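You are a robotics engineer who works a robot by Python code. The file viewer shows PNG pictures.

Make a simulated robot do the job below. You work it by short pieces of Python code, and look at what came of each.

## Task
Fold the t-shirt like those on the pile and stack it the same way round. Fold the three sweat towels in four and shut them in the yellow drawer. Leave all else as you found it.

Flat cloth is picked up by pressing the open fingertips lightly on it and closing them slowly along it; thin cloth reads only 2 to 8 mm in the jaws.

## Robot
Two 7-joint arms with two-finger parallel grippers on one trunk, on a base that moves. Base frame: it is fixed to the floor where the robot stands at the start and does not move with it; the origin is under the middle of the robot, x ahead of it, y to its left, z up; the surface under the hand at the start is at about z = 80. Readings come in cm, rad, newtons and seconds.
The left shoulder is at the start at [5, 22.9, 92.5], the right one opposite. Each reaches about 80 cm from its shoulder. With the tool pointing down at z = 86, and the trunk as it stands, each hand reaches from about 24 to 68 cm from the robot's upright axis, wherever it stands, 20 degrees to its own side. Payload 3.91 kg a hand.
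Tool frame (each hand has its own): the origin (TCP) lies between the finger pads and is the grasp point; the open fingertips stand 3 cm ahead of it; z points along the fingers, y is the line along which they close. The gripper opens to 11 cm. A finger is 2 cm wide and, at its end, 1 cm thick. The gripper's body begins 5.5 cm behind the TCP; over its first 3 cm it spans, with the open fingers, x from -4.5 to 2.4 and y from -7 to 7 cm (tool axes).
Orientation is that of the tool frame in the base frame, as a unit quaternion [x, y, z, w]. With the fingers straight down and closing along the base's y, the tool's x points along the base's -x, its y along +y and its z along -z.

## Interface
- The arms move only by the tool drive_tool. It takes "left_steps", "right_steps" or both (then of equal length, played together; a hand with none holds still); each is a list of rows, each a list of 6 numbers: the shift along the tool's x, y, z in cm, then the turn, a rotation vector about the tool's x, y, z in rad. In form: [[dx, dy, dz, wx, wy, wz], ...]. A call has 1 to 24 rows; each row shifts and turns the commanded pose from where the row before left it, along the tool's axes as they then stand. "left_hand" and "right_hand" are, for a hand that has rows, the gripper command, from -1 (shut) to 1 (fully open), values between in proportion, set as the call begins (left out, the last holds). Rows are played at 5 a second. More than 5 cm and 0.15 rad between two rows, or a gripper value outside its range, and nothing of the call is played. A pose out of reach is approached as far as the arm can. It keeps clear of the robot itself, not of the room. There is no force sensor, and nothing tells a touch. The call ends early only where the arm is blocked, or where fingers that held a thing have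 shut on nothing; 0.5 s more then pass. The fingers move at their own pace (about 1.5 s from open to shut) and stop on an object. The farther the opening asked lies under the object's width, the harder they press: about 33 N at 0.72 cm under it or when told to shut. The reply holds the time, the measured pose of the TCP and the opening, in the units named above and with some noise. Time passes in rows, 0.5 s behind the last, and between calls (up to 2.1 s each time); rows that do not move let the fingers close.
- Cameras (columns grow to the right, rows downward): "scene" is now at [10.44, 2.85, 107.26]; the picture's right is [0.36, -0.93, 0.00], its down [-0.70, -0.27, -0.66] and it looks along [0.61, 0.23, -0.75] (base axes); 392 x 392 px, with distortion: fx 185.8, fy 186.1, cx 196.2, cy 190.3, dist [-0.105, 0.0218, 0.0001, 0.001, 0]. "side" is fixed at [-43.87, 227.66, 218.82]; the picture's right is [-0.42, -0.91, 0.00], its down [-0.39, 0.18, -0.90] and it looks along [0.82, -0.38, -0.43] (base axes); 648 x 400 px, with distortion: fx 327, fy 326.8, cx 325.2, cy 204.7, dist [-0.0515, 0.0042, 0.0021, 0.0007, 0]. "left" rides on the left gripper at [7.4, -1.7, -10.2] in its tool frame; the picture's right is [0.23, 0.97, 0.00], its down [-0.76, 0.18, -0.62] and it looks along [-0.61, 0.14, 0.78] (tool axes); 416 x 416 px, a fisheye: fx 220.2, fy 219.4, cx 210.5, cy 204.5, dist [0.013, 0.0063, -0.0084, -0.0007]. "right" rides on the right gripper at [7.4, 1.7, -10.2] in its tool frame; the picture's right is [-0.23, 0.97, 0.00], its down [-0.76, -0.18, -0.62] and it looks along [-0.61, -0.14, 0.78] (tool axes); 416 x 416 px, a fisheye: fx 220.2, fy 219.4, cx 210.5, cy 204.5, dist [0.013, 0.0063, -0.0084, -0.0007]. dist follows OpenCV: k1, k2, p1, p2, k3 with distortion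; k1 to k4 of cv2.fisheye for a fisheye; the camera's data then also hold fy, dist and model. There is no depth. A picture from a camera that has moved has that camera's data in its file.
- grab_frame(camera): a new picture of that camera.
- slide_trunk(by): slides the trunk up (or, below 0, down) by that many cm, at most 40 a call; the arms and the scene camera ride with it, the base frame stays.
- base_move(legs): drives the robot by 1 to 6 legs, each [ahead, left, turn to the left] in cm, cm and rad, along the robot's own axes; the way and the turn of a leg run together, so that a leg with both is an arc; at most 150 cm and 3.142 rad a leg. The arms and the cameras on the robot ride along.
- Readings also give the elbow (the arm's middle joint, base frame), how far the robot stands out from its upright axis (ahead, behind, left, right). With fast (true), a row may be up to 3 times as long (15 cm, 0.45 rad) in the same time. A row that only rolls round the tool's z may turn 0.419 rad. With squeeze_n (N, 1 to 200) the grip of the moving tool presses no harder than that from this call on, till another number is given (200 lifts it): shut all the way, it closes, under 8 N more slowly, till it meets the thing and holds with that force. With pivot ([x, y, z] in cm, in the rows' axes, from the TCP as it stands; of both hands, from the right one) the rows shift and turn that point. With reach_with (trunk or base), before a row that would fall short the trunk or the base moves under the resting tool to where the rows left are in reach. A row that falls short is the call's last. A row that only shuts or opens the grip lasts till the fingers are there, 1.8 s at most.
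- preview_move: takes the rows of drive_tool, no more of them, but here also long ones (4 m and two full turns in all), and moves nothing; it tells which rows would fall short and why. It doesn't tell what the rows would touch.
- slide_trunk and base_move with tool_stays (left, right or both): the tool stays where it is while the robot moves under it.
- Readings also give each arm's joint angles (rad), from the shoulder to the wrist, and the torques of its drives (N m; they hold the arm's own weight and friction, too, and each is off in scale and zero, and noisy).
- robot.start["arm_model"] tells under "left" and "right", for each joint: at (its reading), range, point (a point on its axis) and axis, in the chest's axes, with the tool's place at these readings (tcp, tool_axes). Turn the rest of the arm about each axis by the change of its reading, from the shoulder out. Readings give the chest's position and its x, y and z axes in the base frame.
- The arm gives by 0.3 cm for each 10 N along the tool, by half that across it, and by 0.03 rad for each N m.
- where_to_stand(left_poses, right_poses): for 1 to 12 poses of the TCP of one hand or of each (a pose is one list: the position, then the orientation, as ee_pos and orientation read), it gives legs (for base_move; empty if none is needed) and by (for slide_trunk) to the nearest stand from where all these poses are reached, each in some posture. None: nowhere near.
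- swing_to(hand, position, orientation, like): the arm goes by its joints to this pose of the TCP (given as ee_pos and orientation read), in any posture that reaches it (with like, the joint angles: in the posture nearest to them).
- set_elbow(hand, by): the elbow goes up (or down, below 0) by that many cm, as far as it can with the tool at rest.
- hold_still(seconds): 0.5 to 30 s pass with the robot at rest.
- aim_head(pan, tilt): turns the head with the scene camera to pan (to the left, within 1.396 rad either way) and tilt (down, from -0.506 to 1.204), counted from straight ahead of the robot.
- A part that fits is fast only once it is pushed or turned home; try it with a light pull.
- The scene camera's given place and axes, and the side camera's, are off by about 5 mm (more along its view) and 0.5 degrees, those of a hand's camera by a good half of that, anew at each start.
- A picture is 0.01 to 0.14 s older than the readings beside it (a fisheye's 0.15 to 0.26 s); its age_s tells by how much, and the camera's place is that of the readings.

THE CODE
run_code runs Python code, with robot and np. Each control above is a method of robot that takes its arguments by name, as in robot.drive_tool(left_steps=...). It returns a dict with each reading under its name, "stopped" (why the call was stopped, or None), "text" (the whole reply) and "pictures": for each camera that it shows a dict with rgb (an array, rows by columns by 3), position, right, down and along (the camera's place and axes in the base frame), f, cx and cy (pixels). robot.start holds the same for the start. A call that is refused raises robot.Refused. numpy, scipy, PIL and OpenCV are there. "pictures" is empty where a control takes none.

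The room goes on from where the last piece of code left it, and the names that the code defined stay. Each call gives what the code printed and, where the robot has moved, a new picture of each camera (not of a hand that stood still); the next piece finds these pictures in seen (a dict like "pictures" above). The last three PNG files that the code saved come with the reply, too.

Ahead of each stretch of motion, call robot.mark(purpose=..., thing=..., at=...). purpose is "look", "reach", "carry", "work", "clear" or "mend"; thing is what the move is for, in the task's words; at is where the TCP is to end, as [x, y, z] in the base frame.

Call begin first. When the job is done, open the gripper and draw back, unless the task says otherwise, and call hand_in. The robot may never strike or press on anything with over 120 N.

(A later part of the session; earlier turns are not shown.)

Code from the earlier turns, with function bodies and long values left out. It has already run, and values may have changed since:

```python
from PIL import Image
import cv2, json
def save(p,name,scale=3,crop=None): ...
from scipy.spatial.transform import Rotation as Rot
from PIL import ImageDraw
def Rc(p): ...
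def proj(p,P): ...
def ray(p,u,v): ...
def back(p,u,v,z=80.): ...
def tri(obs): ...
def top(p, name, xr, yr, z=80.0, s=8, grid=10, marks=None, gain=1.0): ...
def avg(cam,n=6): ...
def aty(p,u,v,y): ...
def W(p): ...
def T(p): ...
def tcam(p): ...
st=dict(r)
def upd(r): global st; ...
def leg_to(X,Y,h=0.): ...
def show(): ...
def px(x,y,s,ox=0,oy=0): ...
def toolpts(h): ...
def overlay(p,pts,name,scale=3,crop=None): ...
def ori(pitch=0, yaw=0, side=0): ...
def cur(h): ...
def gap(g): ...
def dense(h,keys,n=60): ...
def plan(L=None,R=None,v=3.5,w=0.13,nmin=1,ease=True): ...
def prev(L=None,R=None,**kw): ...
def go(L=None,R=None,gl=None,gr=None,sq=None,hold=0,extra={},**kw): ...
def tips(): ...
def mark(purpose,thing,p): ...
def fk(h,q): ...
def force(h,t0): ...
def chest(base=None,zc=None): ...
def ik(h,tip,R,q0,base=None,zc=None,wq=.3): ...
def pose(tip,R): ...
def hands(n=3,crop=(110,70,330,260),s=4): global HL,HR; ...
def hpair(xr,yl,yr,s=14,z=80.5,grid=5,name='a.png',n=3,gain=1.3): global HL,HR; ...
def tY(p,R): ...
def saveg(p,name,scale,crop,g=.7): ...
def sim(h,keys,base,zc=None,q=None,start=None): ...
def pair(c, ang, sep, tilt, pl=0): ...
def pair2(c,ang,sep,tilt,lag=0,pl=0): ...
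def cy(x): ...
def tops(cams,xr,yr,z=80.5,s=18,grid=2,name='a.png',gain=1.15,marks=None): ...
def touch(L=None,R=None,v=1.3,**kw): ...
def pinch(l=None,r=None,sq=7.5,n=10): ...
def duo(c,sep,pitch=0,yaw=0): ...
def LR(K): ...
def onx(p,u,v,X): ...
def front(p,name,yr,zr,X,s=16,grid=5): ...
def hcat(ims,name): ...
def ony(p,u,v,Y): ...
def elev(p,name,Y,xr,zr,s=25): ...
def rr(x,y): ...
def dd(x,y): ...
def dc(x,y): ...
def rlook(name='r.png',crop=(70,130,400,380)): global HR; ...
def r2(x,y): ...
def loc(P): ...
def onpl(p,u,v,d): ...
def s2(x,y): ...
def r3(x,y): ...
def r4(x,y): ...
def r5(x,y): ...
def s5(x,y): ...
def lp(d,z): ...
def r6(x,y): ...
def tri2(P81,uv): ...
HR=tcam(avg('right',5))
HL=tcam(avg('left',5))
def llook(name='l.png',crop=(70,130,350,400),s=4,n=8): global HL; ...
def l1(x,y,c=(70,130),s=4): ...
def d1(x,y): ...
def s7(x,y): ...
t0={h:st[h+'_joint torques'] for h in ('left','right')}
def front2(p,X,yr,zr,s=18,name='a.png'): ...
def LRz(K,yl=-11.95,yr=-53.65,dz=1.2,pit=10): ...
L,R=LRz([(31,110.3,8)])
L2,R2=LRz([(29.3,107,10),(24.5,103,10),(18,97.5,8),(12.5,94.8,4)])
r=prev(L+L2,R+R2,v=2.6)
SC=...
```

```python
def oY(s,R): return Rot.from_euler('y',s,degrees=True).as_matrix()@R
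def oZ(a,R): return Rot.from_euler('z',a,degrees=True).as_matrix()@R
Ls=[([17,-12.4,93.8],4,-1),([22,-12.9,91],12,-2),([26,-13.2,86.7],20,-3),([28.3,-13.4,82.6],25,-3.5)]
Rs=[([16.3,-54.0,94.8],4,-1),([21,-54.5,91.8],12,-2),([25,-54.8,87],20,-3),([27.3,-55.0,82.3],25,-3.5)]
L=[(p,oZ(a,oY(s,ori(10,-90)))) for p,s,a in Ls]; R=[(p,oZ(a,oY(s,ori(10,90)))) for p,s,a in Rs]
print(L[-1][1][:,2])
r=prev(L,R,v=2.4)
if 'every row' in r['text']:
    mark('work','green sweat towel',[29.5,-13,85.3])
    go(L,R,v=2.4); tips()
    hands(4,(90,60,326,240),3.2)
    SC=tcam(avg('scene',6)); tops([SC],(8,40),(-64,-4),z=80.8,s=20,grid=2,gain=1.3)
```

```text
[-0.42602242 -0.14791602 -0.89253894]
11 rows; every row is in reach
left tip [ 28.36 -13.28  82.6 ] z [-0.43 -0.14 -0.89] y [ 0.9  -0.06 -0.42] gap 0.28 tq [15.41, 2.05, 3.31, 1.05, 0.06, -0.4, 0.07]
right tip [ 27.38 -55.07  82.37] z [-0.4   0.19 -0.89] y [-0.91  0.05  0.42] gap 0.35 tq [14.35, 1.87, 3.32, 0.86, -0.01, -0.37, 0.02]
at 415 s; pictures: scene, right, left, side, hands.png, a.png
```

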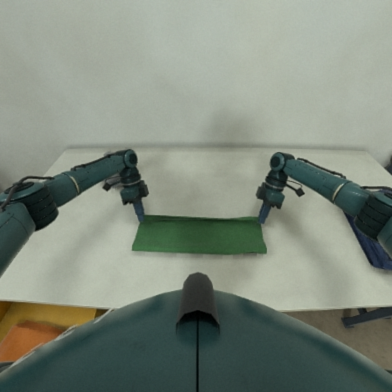

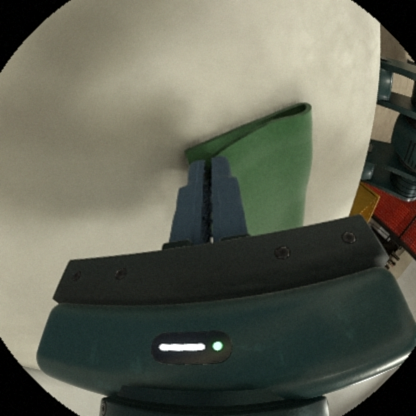

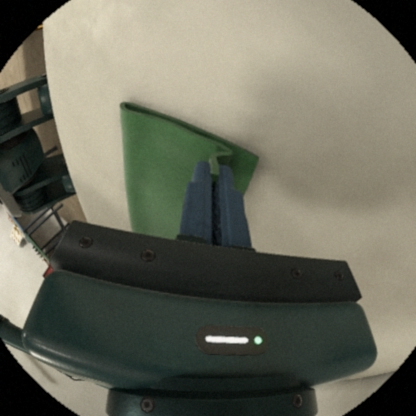

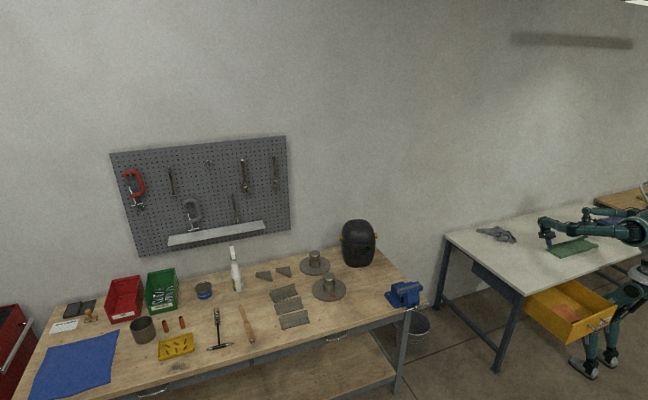

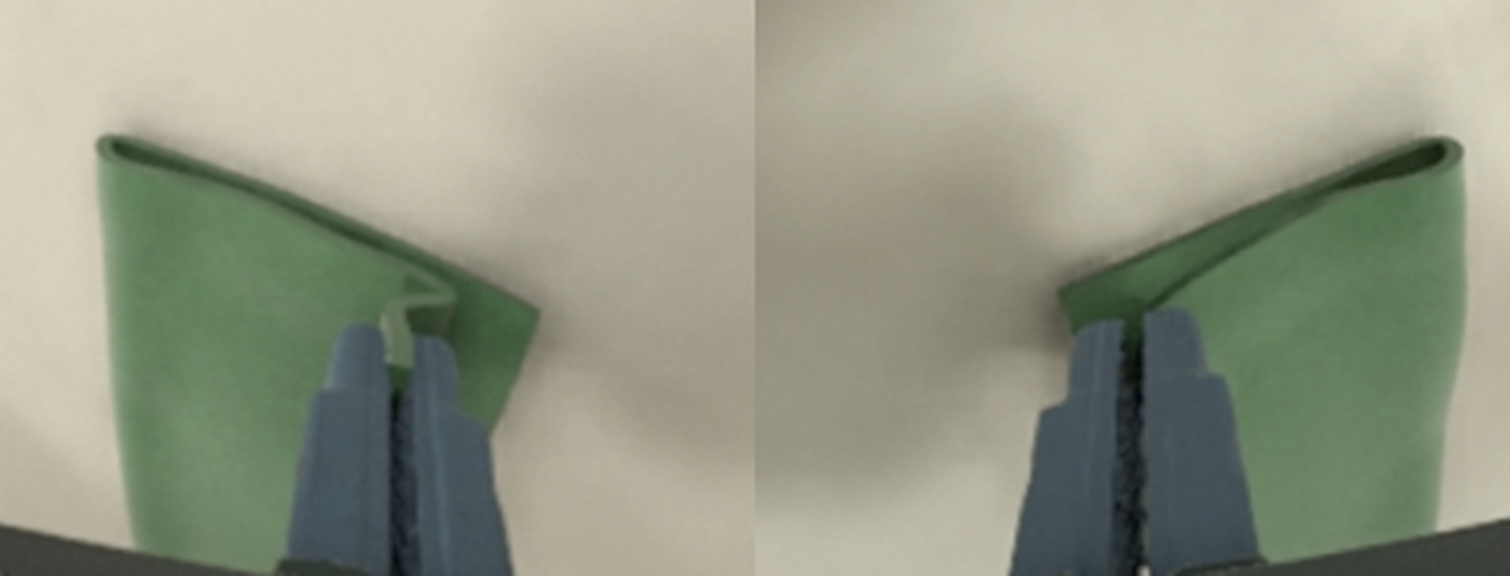

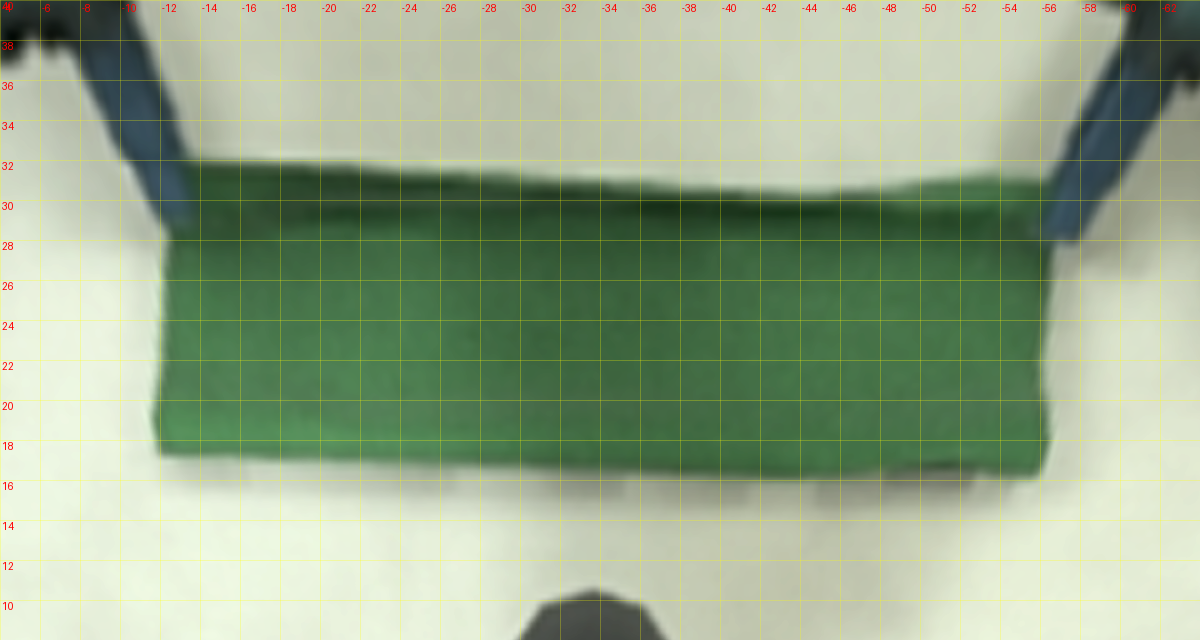

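```python
print('LL',back(HL,90+540/3.2,60+313/3.2,80.3).round(1),'bulge',back(HL,90+457/3.2,60+298/3.2,81.3).round(1),'nose',back(HL,90+98/3.2,60+148/3.2,81).round(1))
print('LR',back(HR,90+305/3.2,60+290/3.2,80.3).round(1),'nose',back(HR,90+708/3.2,60+150/3.2,81).round(1))
SC=tcam(avg('scene',12)); saveg(SC,'s.png',14,(225,195,285,260),.55)
```

```text
LL [ 30.9 -12.2  80.3] bulge [ 29.2 -12.1  81.3] nose [ 18.2 -11.8  81. ]
LR [ 28.2 -56.1  80.3] nose [ 16.1 -54.9  81. ]
at 415 s; pictures: s.png
```

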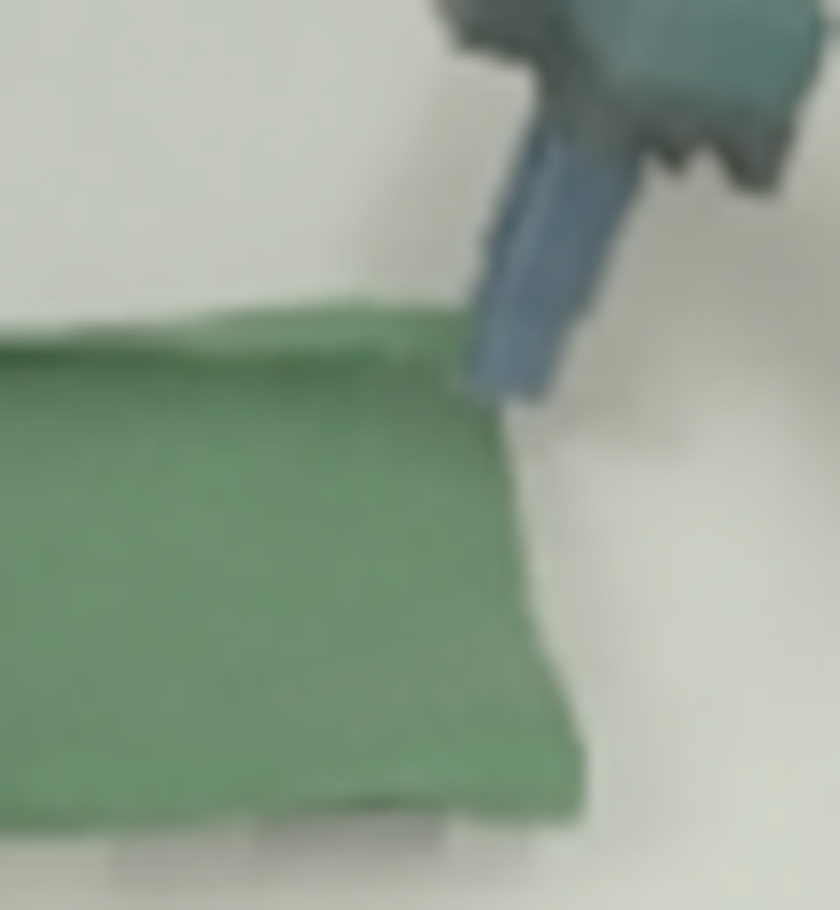

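```python
Ls=[([26,-13.2,87],18,-3),([21,-12.8,91],8,-3),([16.8,-12.5,91.2],4,-3),([20.5,-12.8,88.3],14,-3),([25,-13.1,85.3],22,-3.5),([28.2,-13.3,82.6],25,-3.5)]
Rs=[([24.5,-54.8,87.3],18,-3),([19,-54.4,92],8,-3),([14.4,-54.1,92.4],4,-3),([18.3,-54.4,89.2],14,-3),([23.2,-54.7,85.6],22,-3.5),([27.0,-54.95,82.2],25,-3.5)]
L=[(p,oZ(a,oY(s,ori(10,-90)))) for p,s,a in Ls]; R=[(p,oZ(a,oY(s,ori(10,90)))) for p,s,a in Rs]
r=prev(L,R,v=2.2)
if 'every row' in r['text']:
    mark('mend','green sweat towel',[29.5,-13,85.3])
    go(L,R,v=2.2); tips()
    hands(4,(90,60,326,240),3.2)
    SC=tcam(avg('scene',6)); tops([SC],(8,40),(-64,-4),z=80.8,s=20,grid=2,gain=1.3)
```

```text
18 rows; every row is in reach
left tip [ 28.21 -13.35  82.57] z [-0.42 -0.16 -0.89] y [ 0.91 -0.05 -0.42] gap 0.28 tq [15.3, 2.18, 3.42, 1.17, 0.18, -0.38, 0.09]
right tip [ 27.06 -54.87  82.22] z [-0.4   0.2  -0.89] y [-0.91  0.05  0.42] gap 0.35 tq [14.84, 2.91, 3.86, 1.21, 0.13, -0.37, 0.04]
at 419 s; pictures: scene, right, side, hands.png, a.png
```

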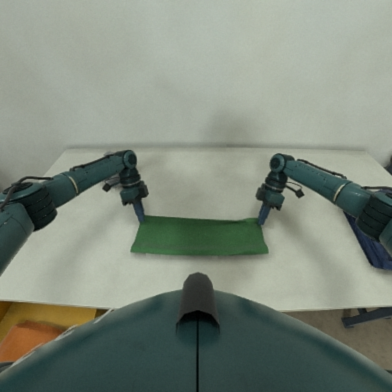

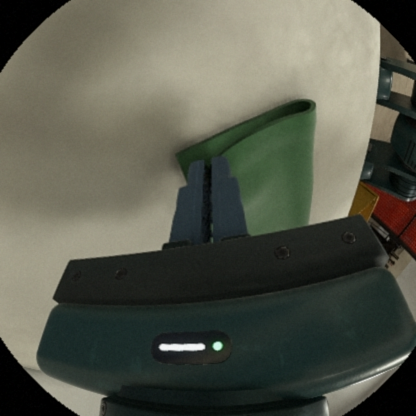

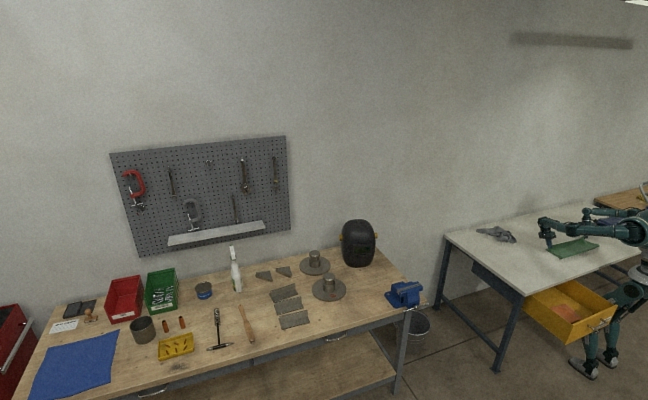

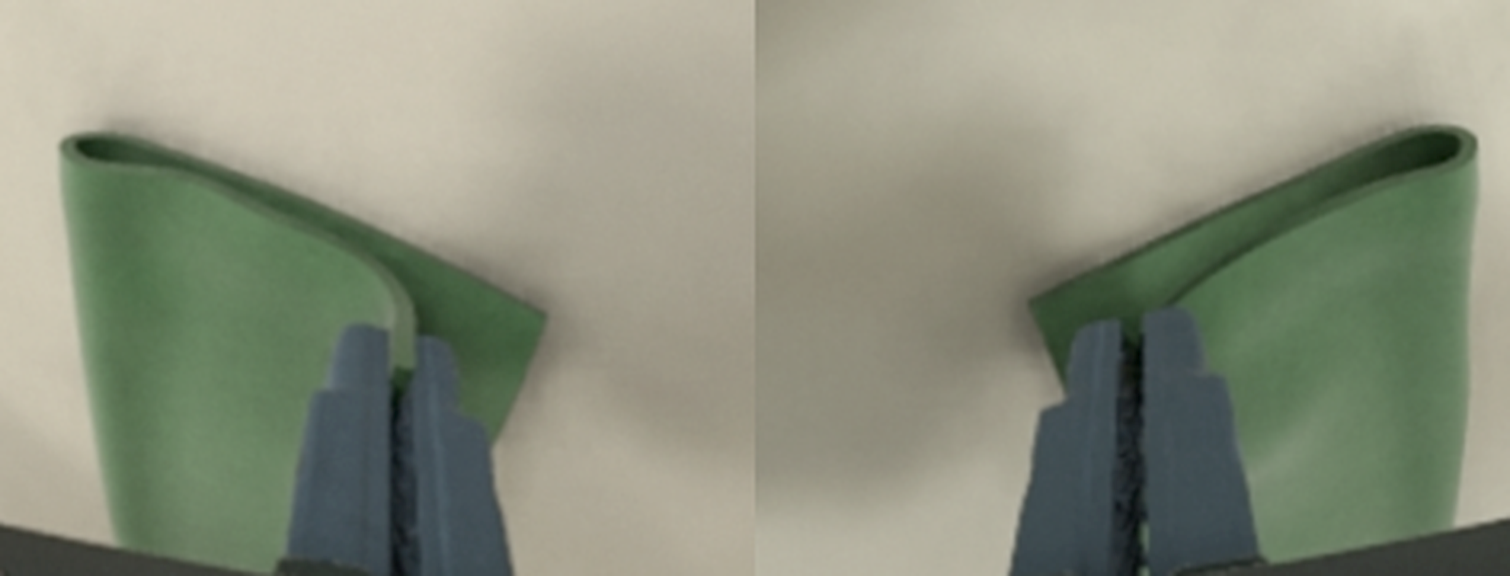

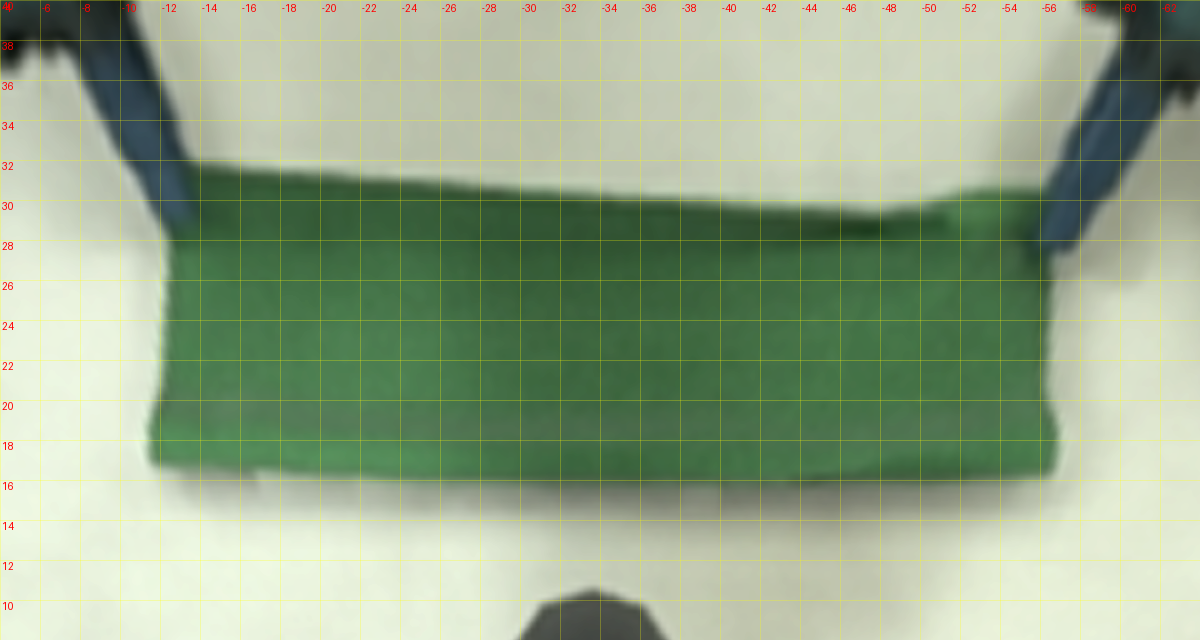

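```python
mark('clear','green sweat towel',[30,-8,88])
Rl0=cur('left')[1]; Rr0=cur('right')[1]
go([([28.8,-12.9,82.7],Rl0)],[([27.5,-55.3,82.4],Rr0)],gl=3.5,gr=3.5,nmin=3,ease=False)
go([([29,-9.5,84.5],Rl0)],[([27.7,-58.8,84.2],Rr0)],v=2)
L=[([27.5,-11,90],ori(5,-70)),([25,-22,93],ori(0,-35)),([23,-32,91],ori(0,-2))]
R=[([26,-61,90],ori(5,75)),([22,-64,96],ori(0,40)),([19,-66,99],ori(0,5))]
mark('reach','green sweat towel',[23,-32,94])
go(L,R,gl=7,v=3.5,w=0.145); tips()
SC=tcam(avg('scene',8)); HL=tcam(avg('left',5))
tops([SC,HL],(8,40),(-60,-8),z=80.8,s=15,grid=2,gain=1.3)
```

```text
left tip [ 23.01 -32.05  90.94] z [-0.  0. -1.] y [0.03 1.   0.  ] gap 6.97 tq [13.35, 0.14, 5.7, 1.83, 0.04, 0.1, -0.04]
right tip [ 18.99 -65.89  99.02] z [-0. -0. -1.] y [-0.09  1.   -0.  ] gap 3.54 tq [8.32, 2.44, 5.27, 0.19, -0.06, -0.1, -0.07]
at 424 s; pictures: scene, right, left, side, a.png
```

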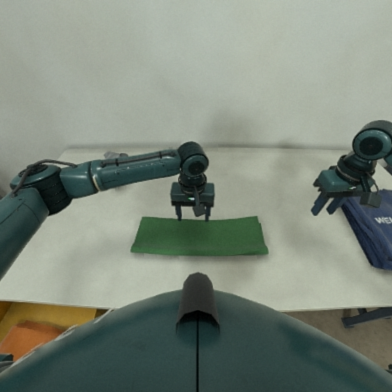

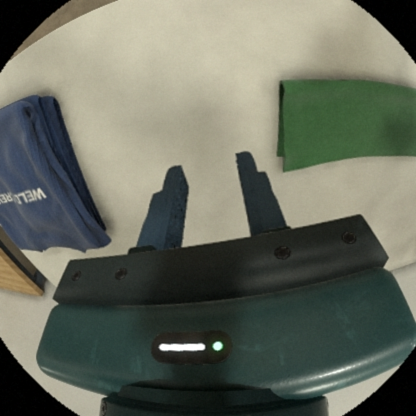

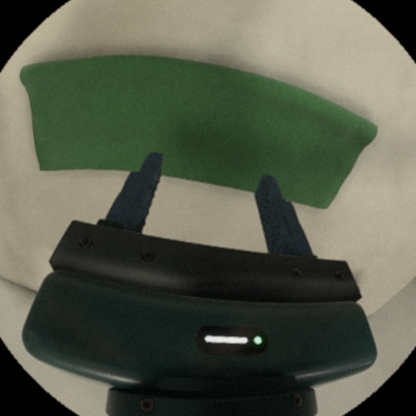

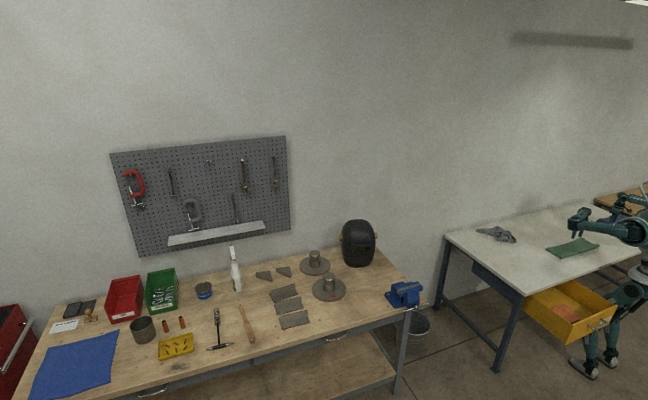

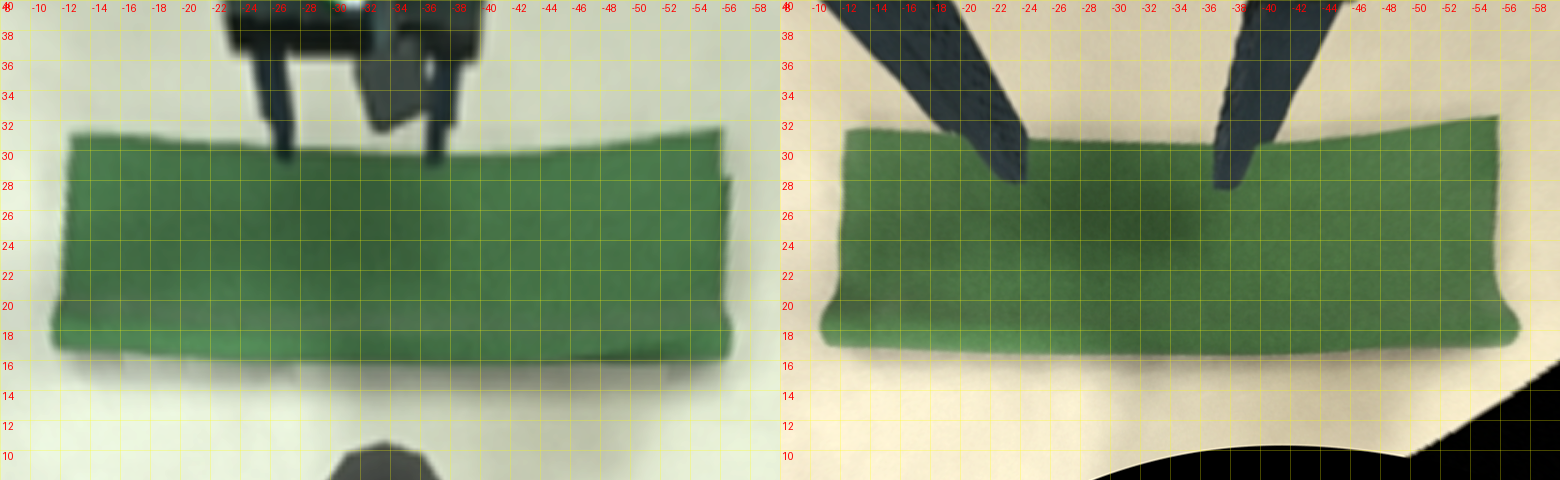

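```python
HR=tcam(avg('right',8)); tops([HR],(10,38),(-62,-40),z=80.5,s=30,grid=2,gain=1.5)
saveg(HR,'r.png',8,(265,65,385,185),.55)
```

```text
at 424 s; pictures: a.png, r.png
```

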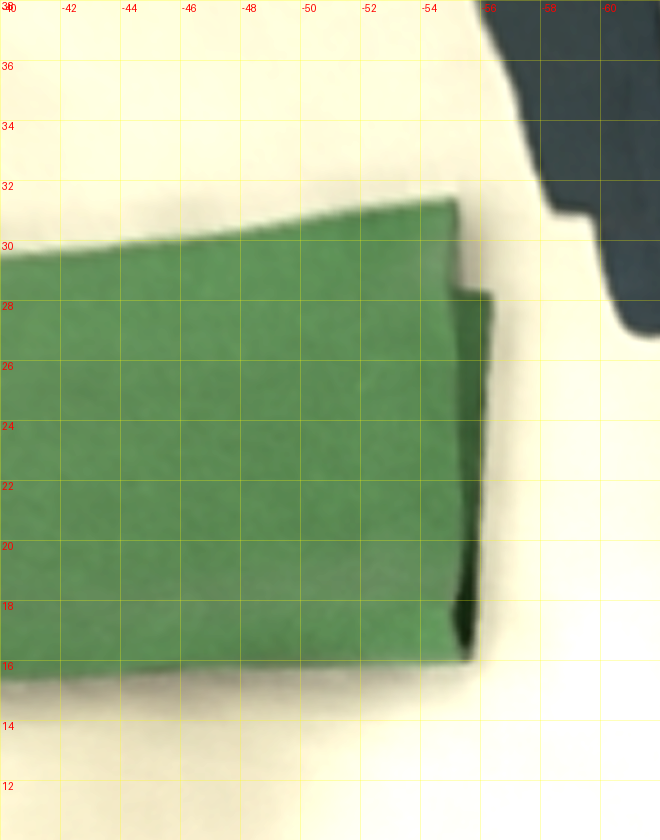

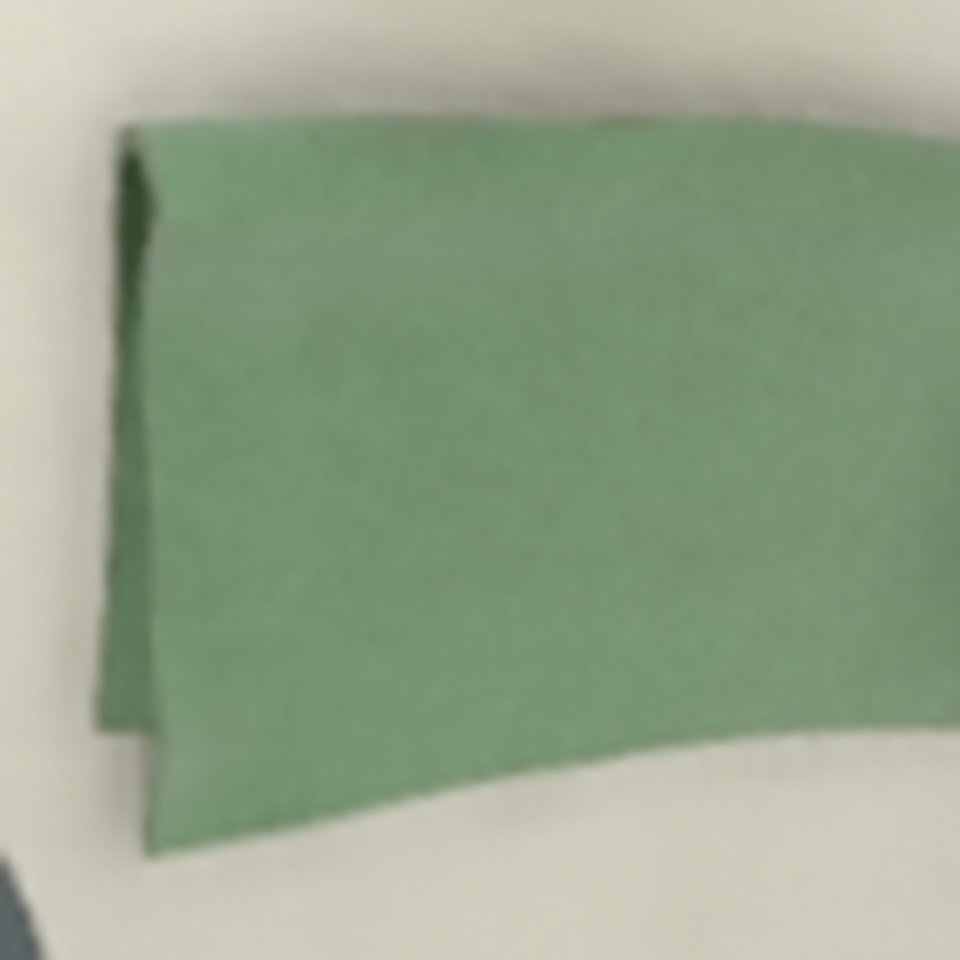

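```python
Rq=ori(0,5)
mark('mend','green sweat towel',[30.1,-53.7,83])
go(None,[([26,-58,90],Rq),([30.1,-53.7,82.5],Rq)],gr=4,v=3.5)
touch(None,[([30.1,-53.7,79.9],Rq)])
pinch(None,0)
HR=tcam(avg('right',5)); saveg(HR,'r.png',5,(110,60,330,230),.55)
```

```text
right tip [ 30.2  -53.69  80.15] over 0.25 F [-1.3 -0.3  4.4]
gaps 6.97 1.13
at 431 s; pictures: scene, right, side, r.png
```

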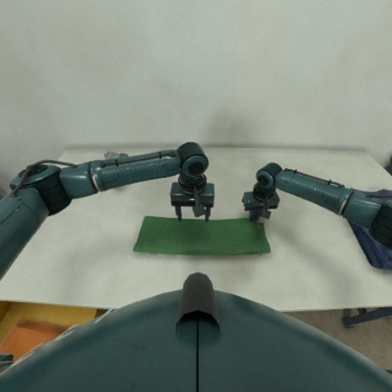

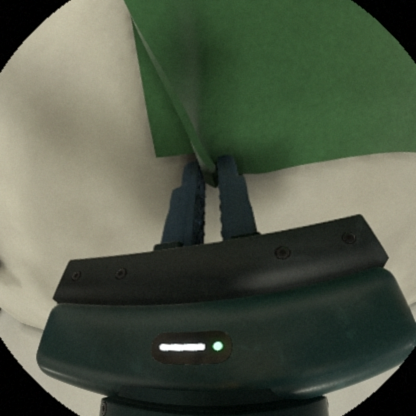

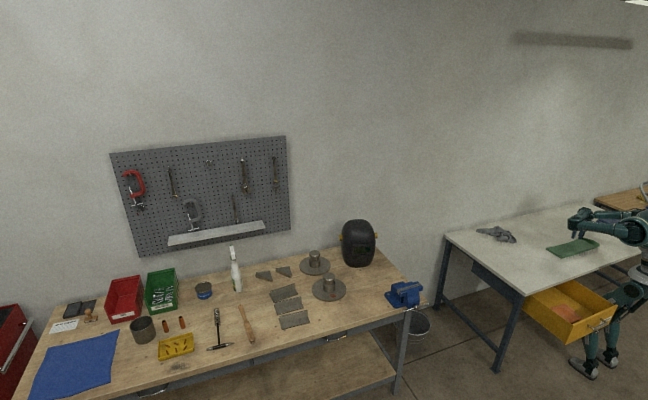

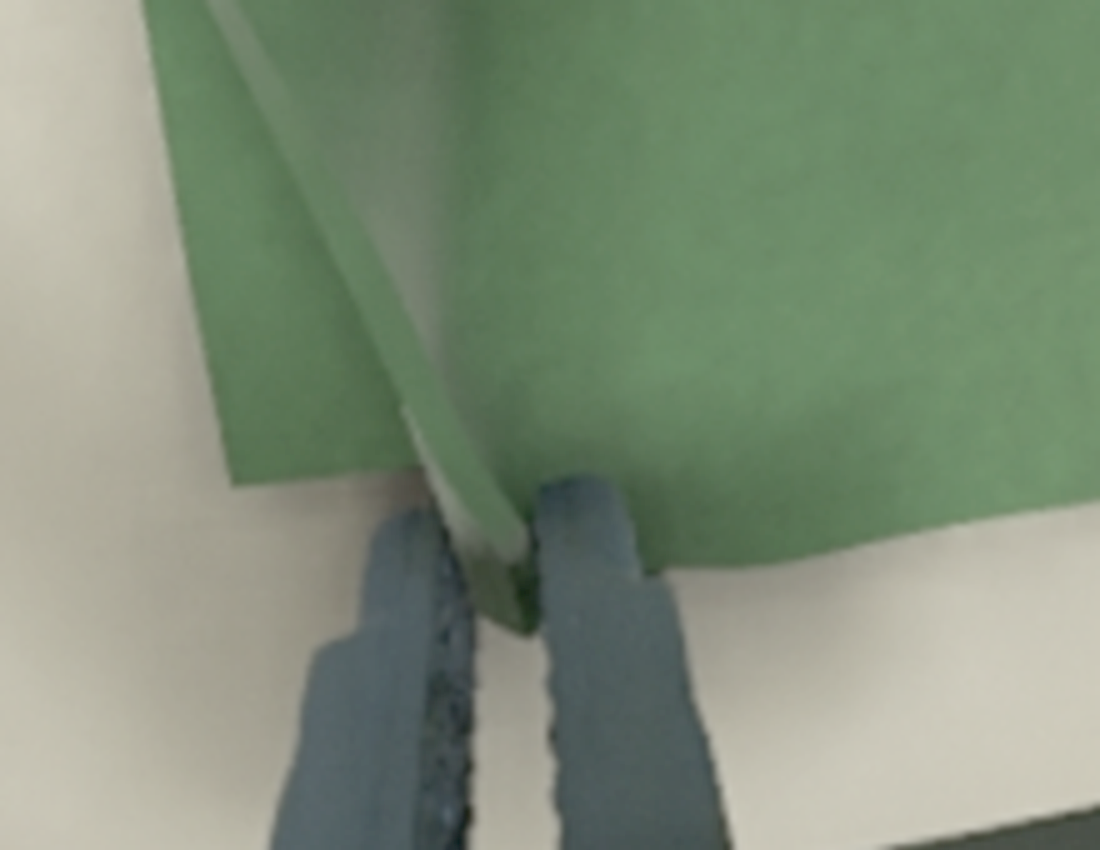

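```python
upd(robot.drive_tool(right_steps=[[0]*6]*3,right_hand=-1,squeeze_n=22)); print(st['right_finger_gap'])
mark('mend','green sweat towel',[17,-53.5,92.5])
go(None,[([28.5,-53.4,85],Rq),([23,-53.3,90.8],ori(10,3)),([16.5,-53.3,92],ori(20,0)),([15.8,-53.4,89.6],ori(20,0))],v=2.4); tips()
SC=tcam(avg('scene',6)); HR=tcam(avg('right',5)); tops([SC,HR],(8,38),(-62,-28),z=80.5,s=22,grid=2,gain=1.4)
```

```text
0.9
left tip [ 23.   -32.02  90.95] z [-0.  0. -1.] y [0.04 1.   0.  ] gap 6.97 tq [13.82, -0.59, 5.62, 1.45, 0.06, 0.01, 0.02]
right tip [ 15.74 -53.39  89.38] z [ 0.34 -0.   -0.94] y [-0.  1. -0.] gap 0.44 tq [8.39, 2.64, 4.56, 2.1, -0.21, 0.06, -0.09]
at 435 s; pictures: scene, right, side, a.png
```

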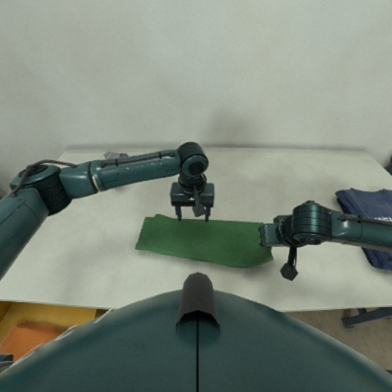

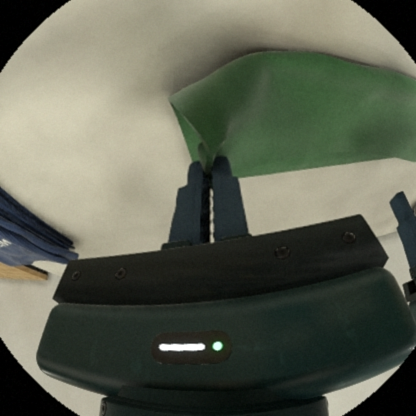

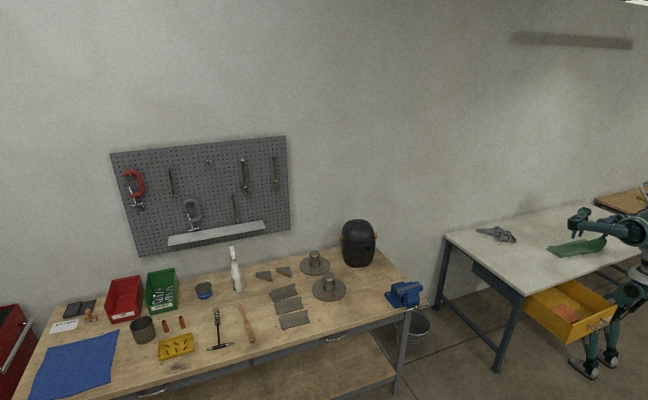

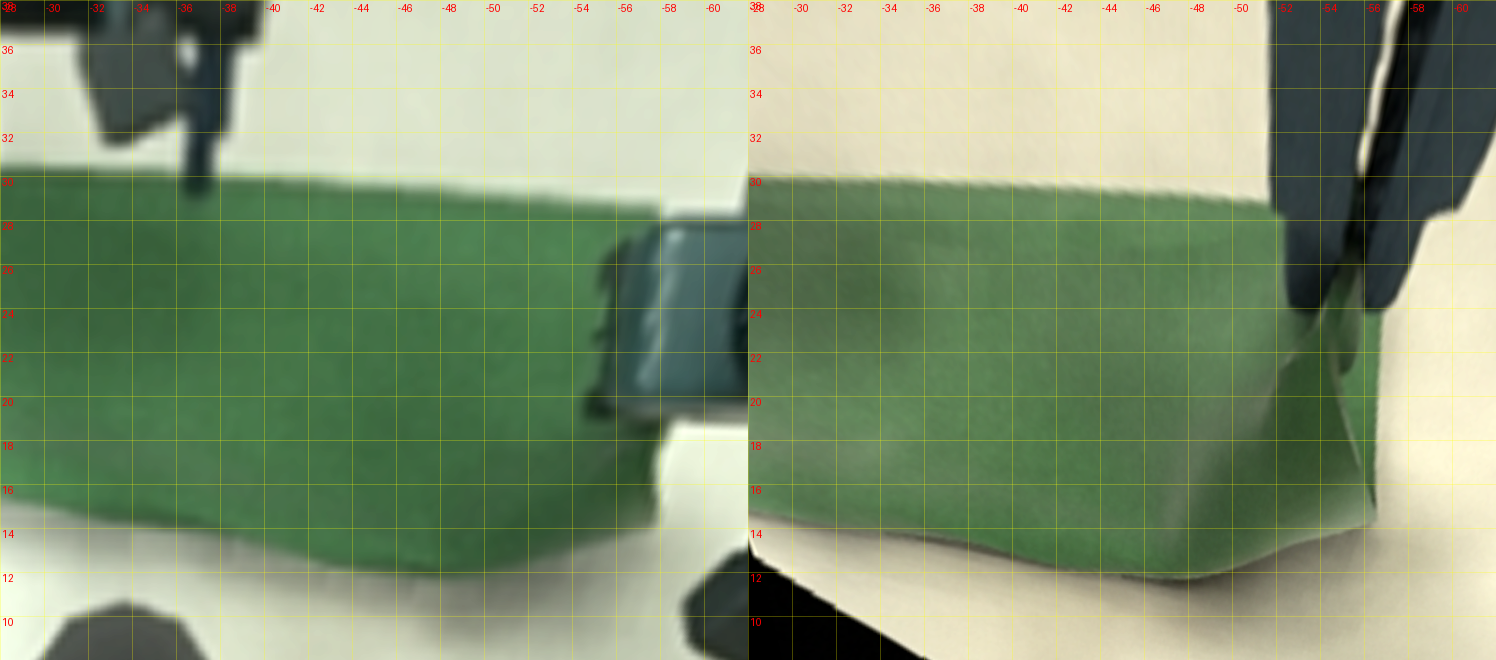

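```python
mark('mend','green sweat towel',[27.3,-55,84.8])
go(None,[([20,-54.2,88],ori(10,-1)),([24.5,-54.8,85.3],ori(0,-3)),([27.3,-55.0,82],ori(-8,-4))],v=2); tips()
SC=tcam(avg('scene',8)); HR=tcam(avg('right',5)); HL=tcam(avg('left',5)); tops([SC,HL],(8,40),(-62,-8),z=80.8,s=15,grid=2,gain=1.3)
saveg(HR,'r.png',3,(60,0,416,250),.55)
```

```text
left tip [ 23.   -32.02  90.94] z [-0.  0. -1.] y [0.04 1.   0.  ] gap 6.97 tq [13.49, -0.34, 5.74, 1.36, 0.09, 0.02, -0.01]
right tip [ 27.32 -54.98  81.97] z [-0.14  0.   -0.99] y [ 0.07  1.   -0.01] gap 0.41 tq [13.17, 2.37, 5.49, 2.04, -0.02, 0.01, 0.0]
at 437 s; pictures: scene, right, side, a.png, r.png
```

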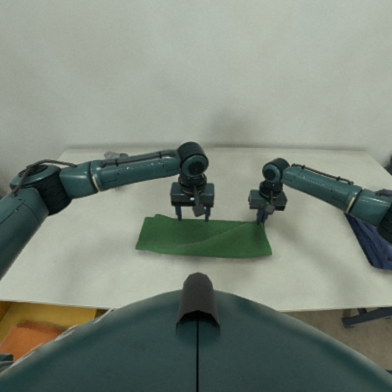

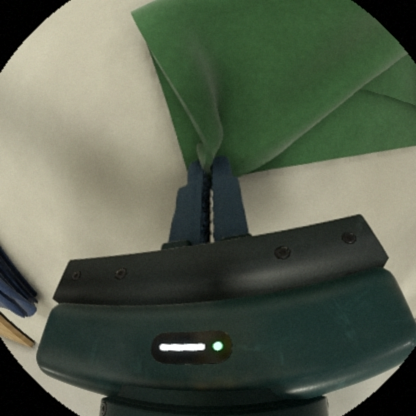

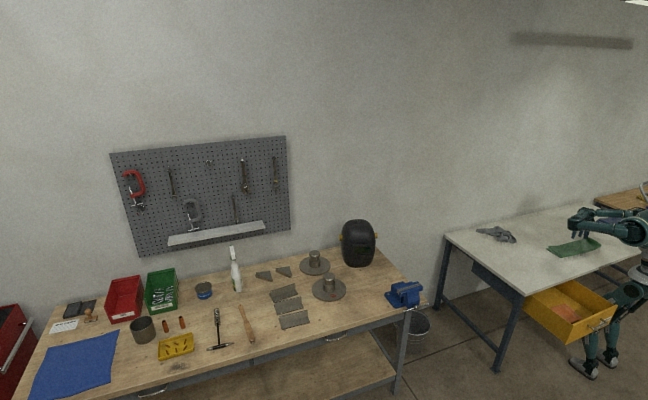

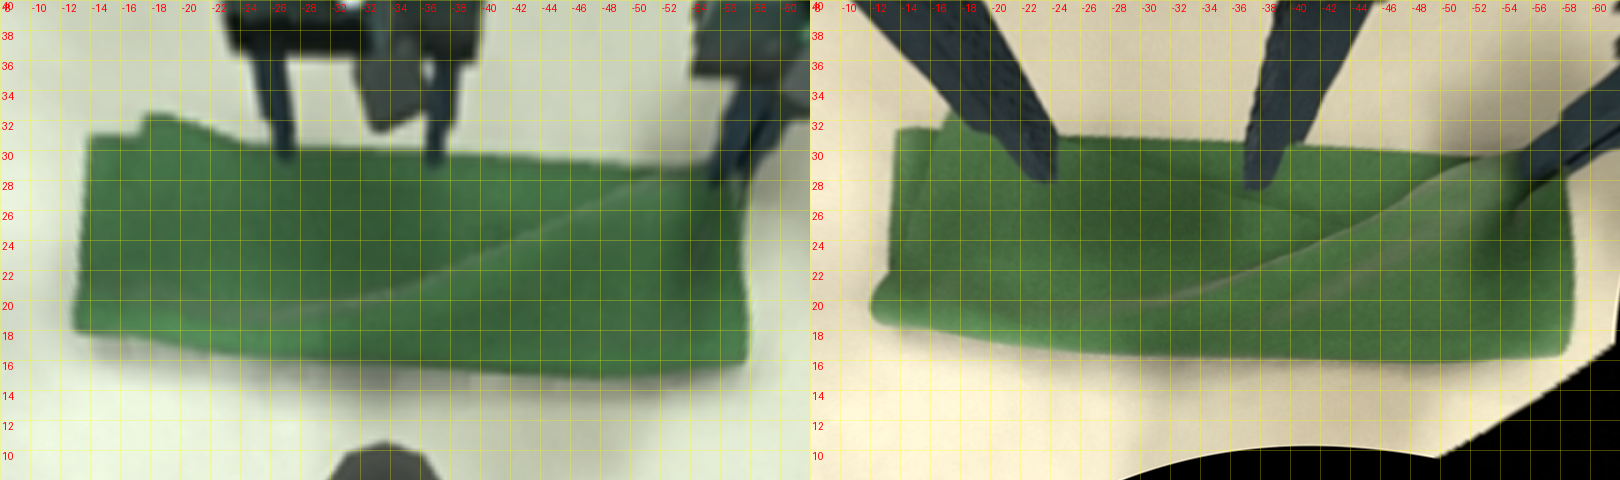

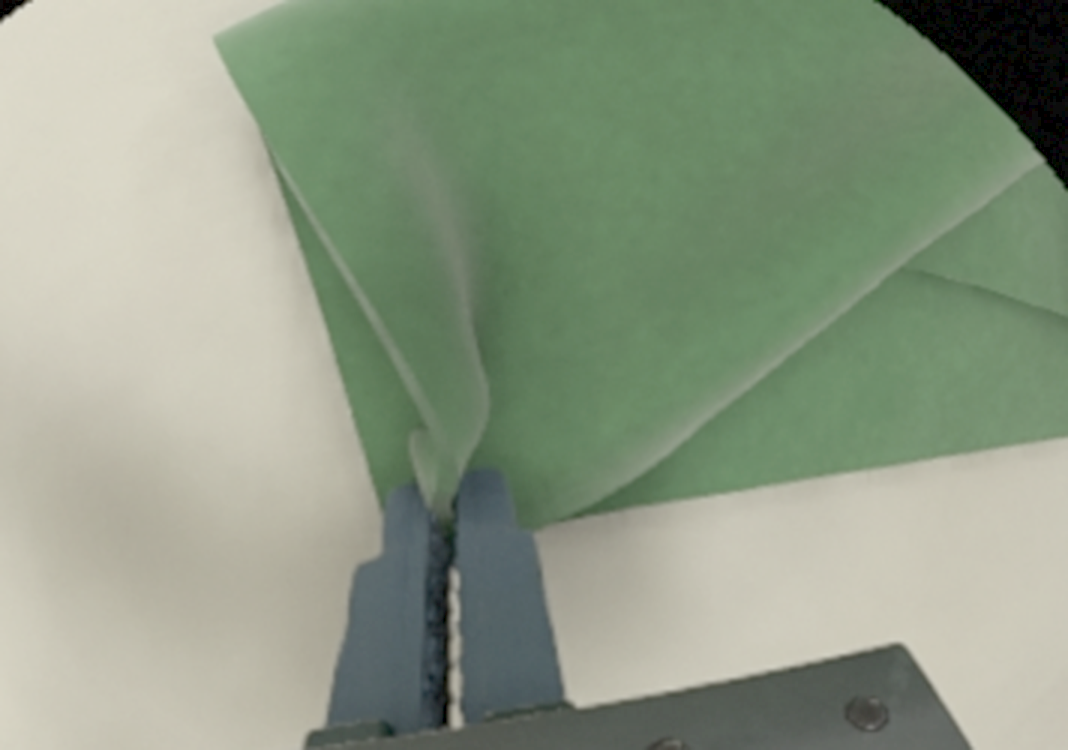

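```python
Rk=ori(0,-12)
mark('mend','green sweat towel',[31.5,-18.5,86.5])
go([([29,-22,88],ori(0,-8)),([32.5,-18.5,83.5],Rk)],None,gl=3.2,v=3); tips()
HL=tcam(avg('left',8)); tops([HL],(24,38),(-27,-9),z=80.5,s=45,grid=1,gain=1.4,marks=[cur('left')[0]])
llook(crop=(110,170,310,330),s=5)
```

```text
left tip [ 32.48 -18.48  83.44] z [-0. -0. -1.] y [ 0.21  0.98 -0.  ] gap 3.2 tq [15.0, 0.96, 4.91, 1.73, -0.01, 0.03, 0.05]
right tip [ 27.31 -55.    81.99] z [-0.14  0.   -0.99] y [ 0.07  1.   -0.01] gap 0.41 tq [13.39, 1.63, 4.96, 1.16, 0.12, -0.12, -0.02]
at 439 s; pictures: scene, left, side, a.png, l.png
```

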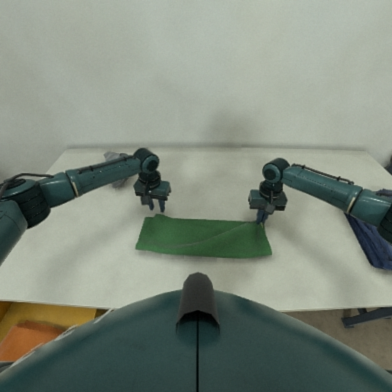

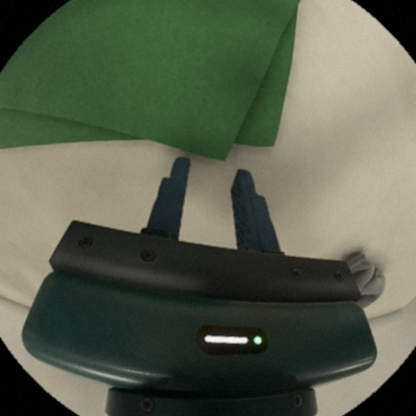

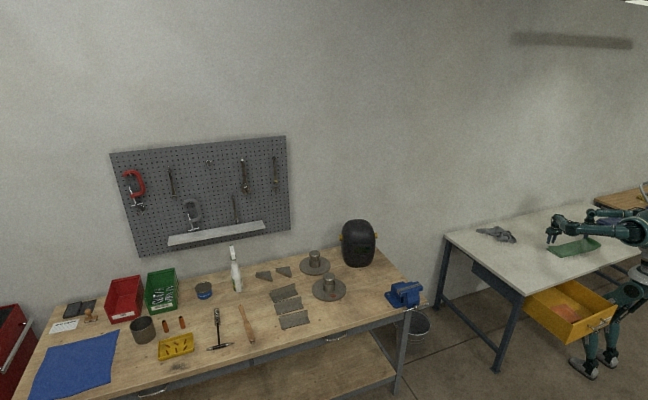

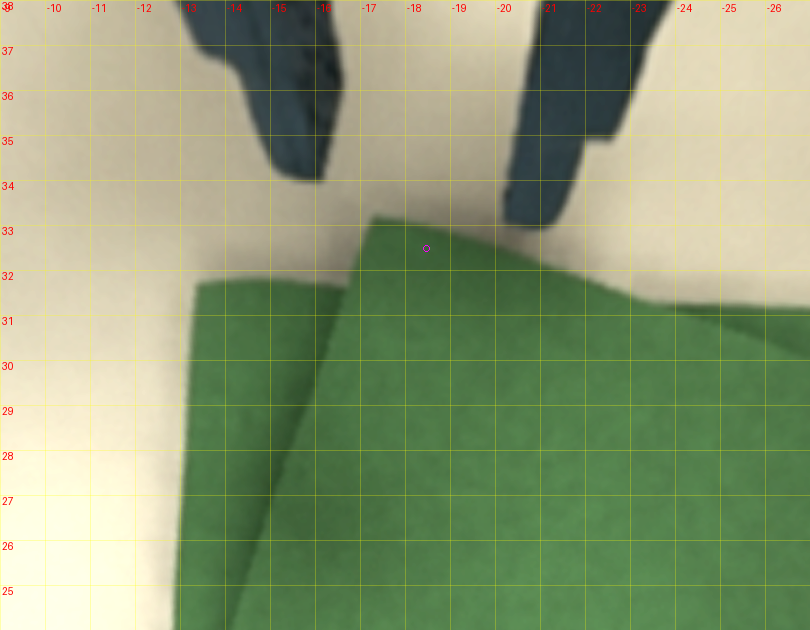

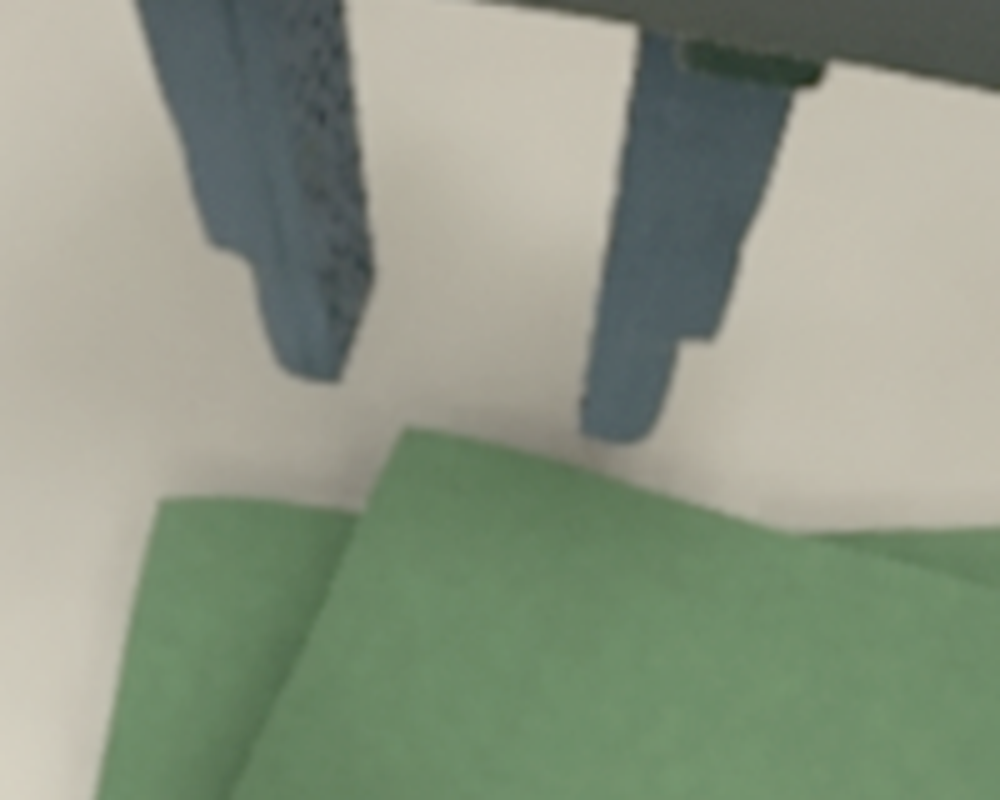

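```python
Rk=ori(0,-3)
touch([([31.95,-18.15,81.3],Rk),([31.95,-18.15,80.15],Rk)],None)
pinch(0,None,n=8)
upd(robot.drive_tool(left_steps=[[0,0,-0.15,0,0,0]]*3,left_hand=-1,squeeze_n=22)); print(st['left_finger_gap'])
llook(crop=(110,170,310,330),s=5)
```

```text
left tip [ 31.96 -18.2   80.4 ] over 0.25 F [-0.6  0.3  5.1]
gaps 0.51 0.41
0.3
at 445 s; pictures: scene, left, side, l.png
```

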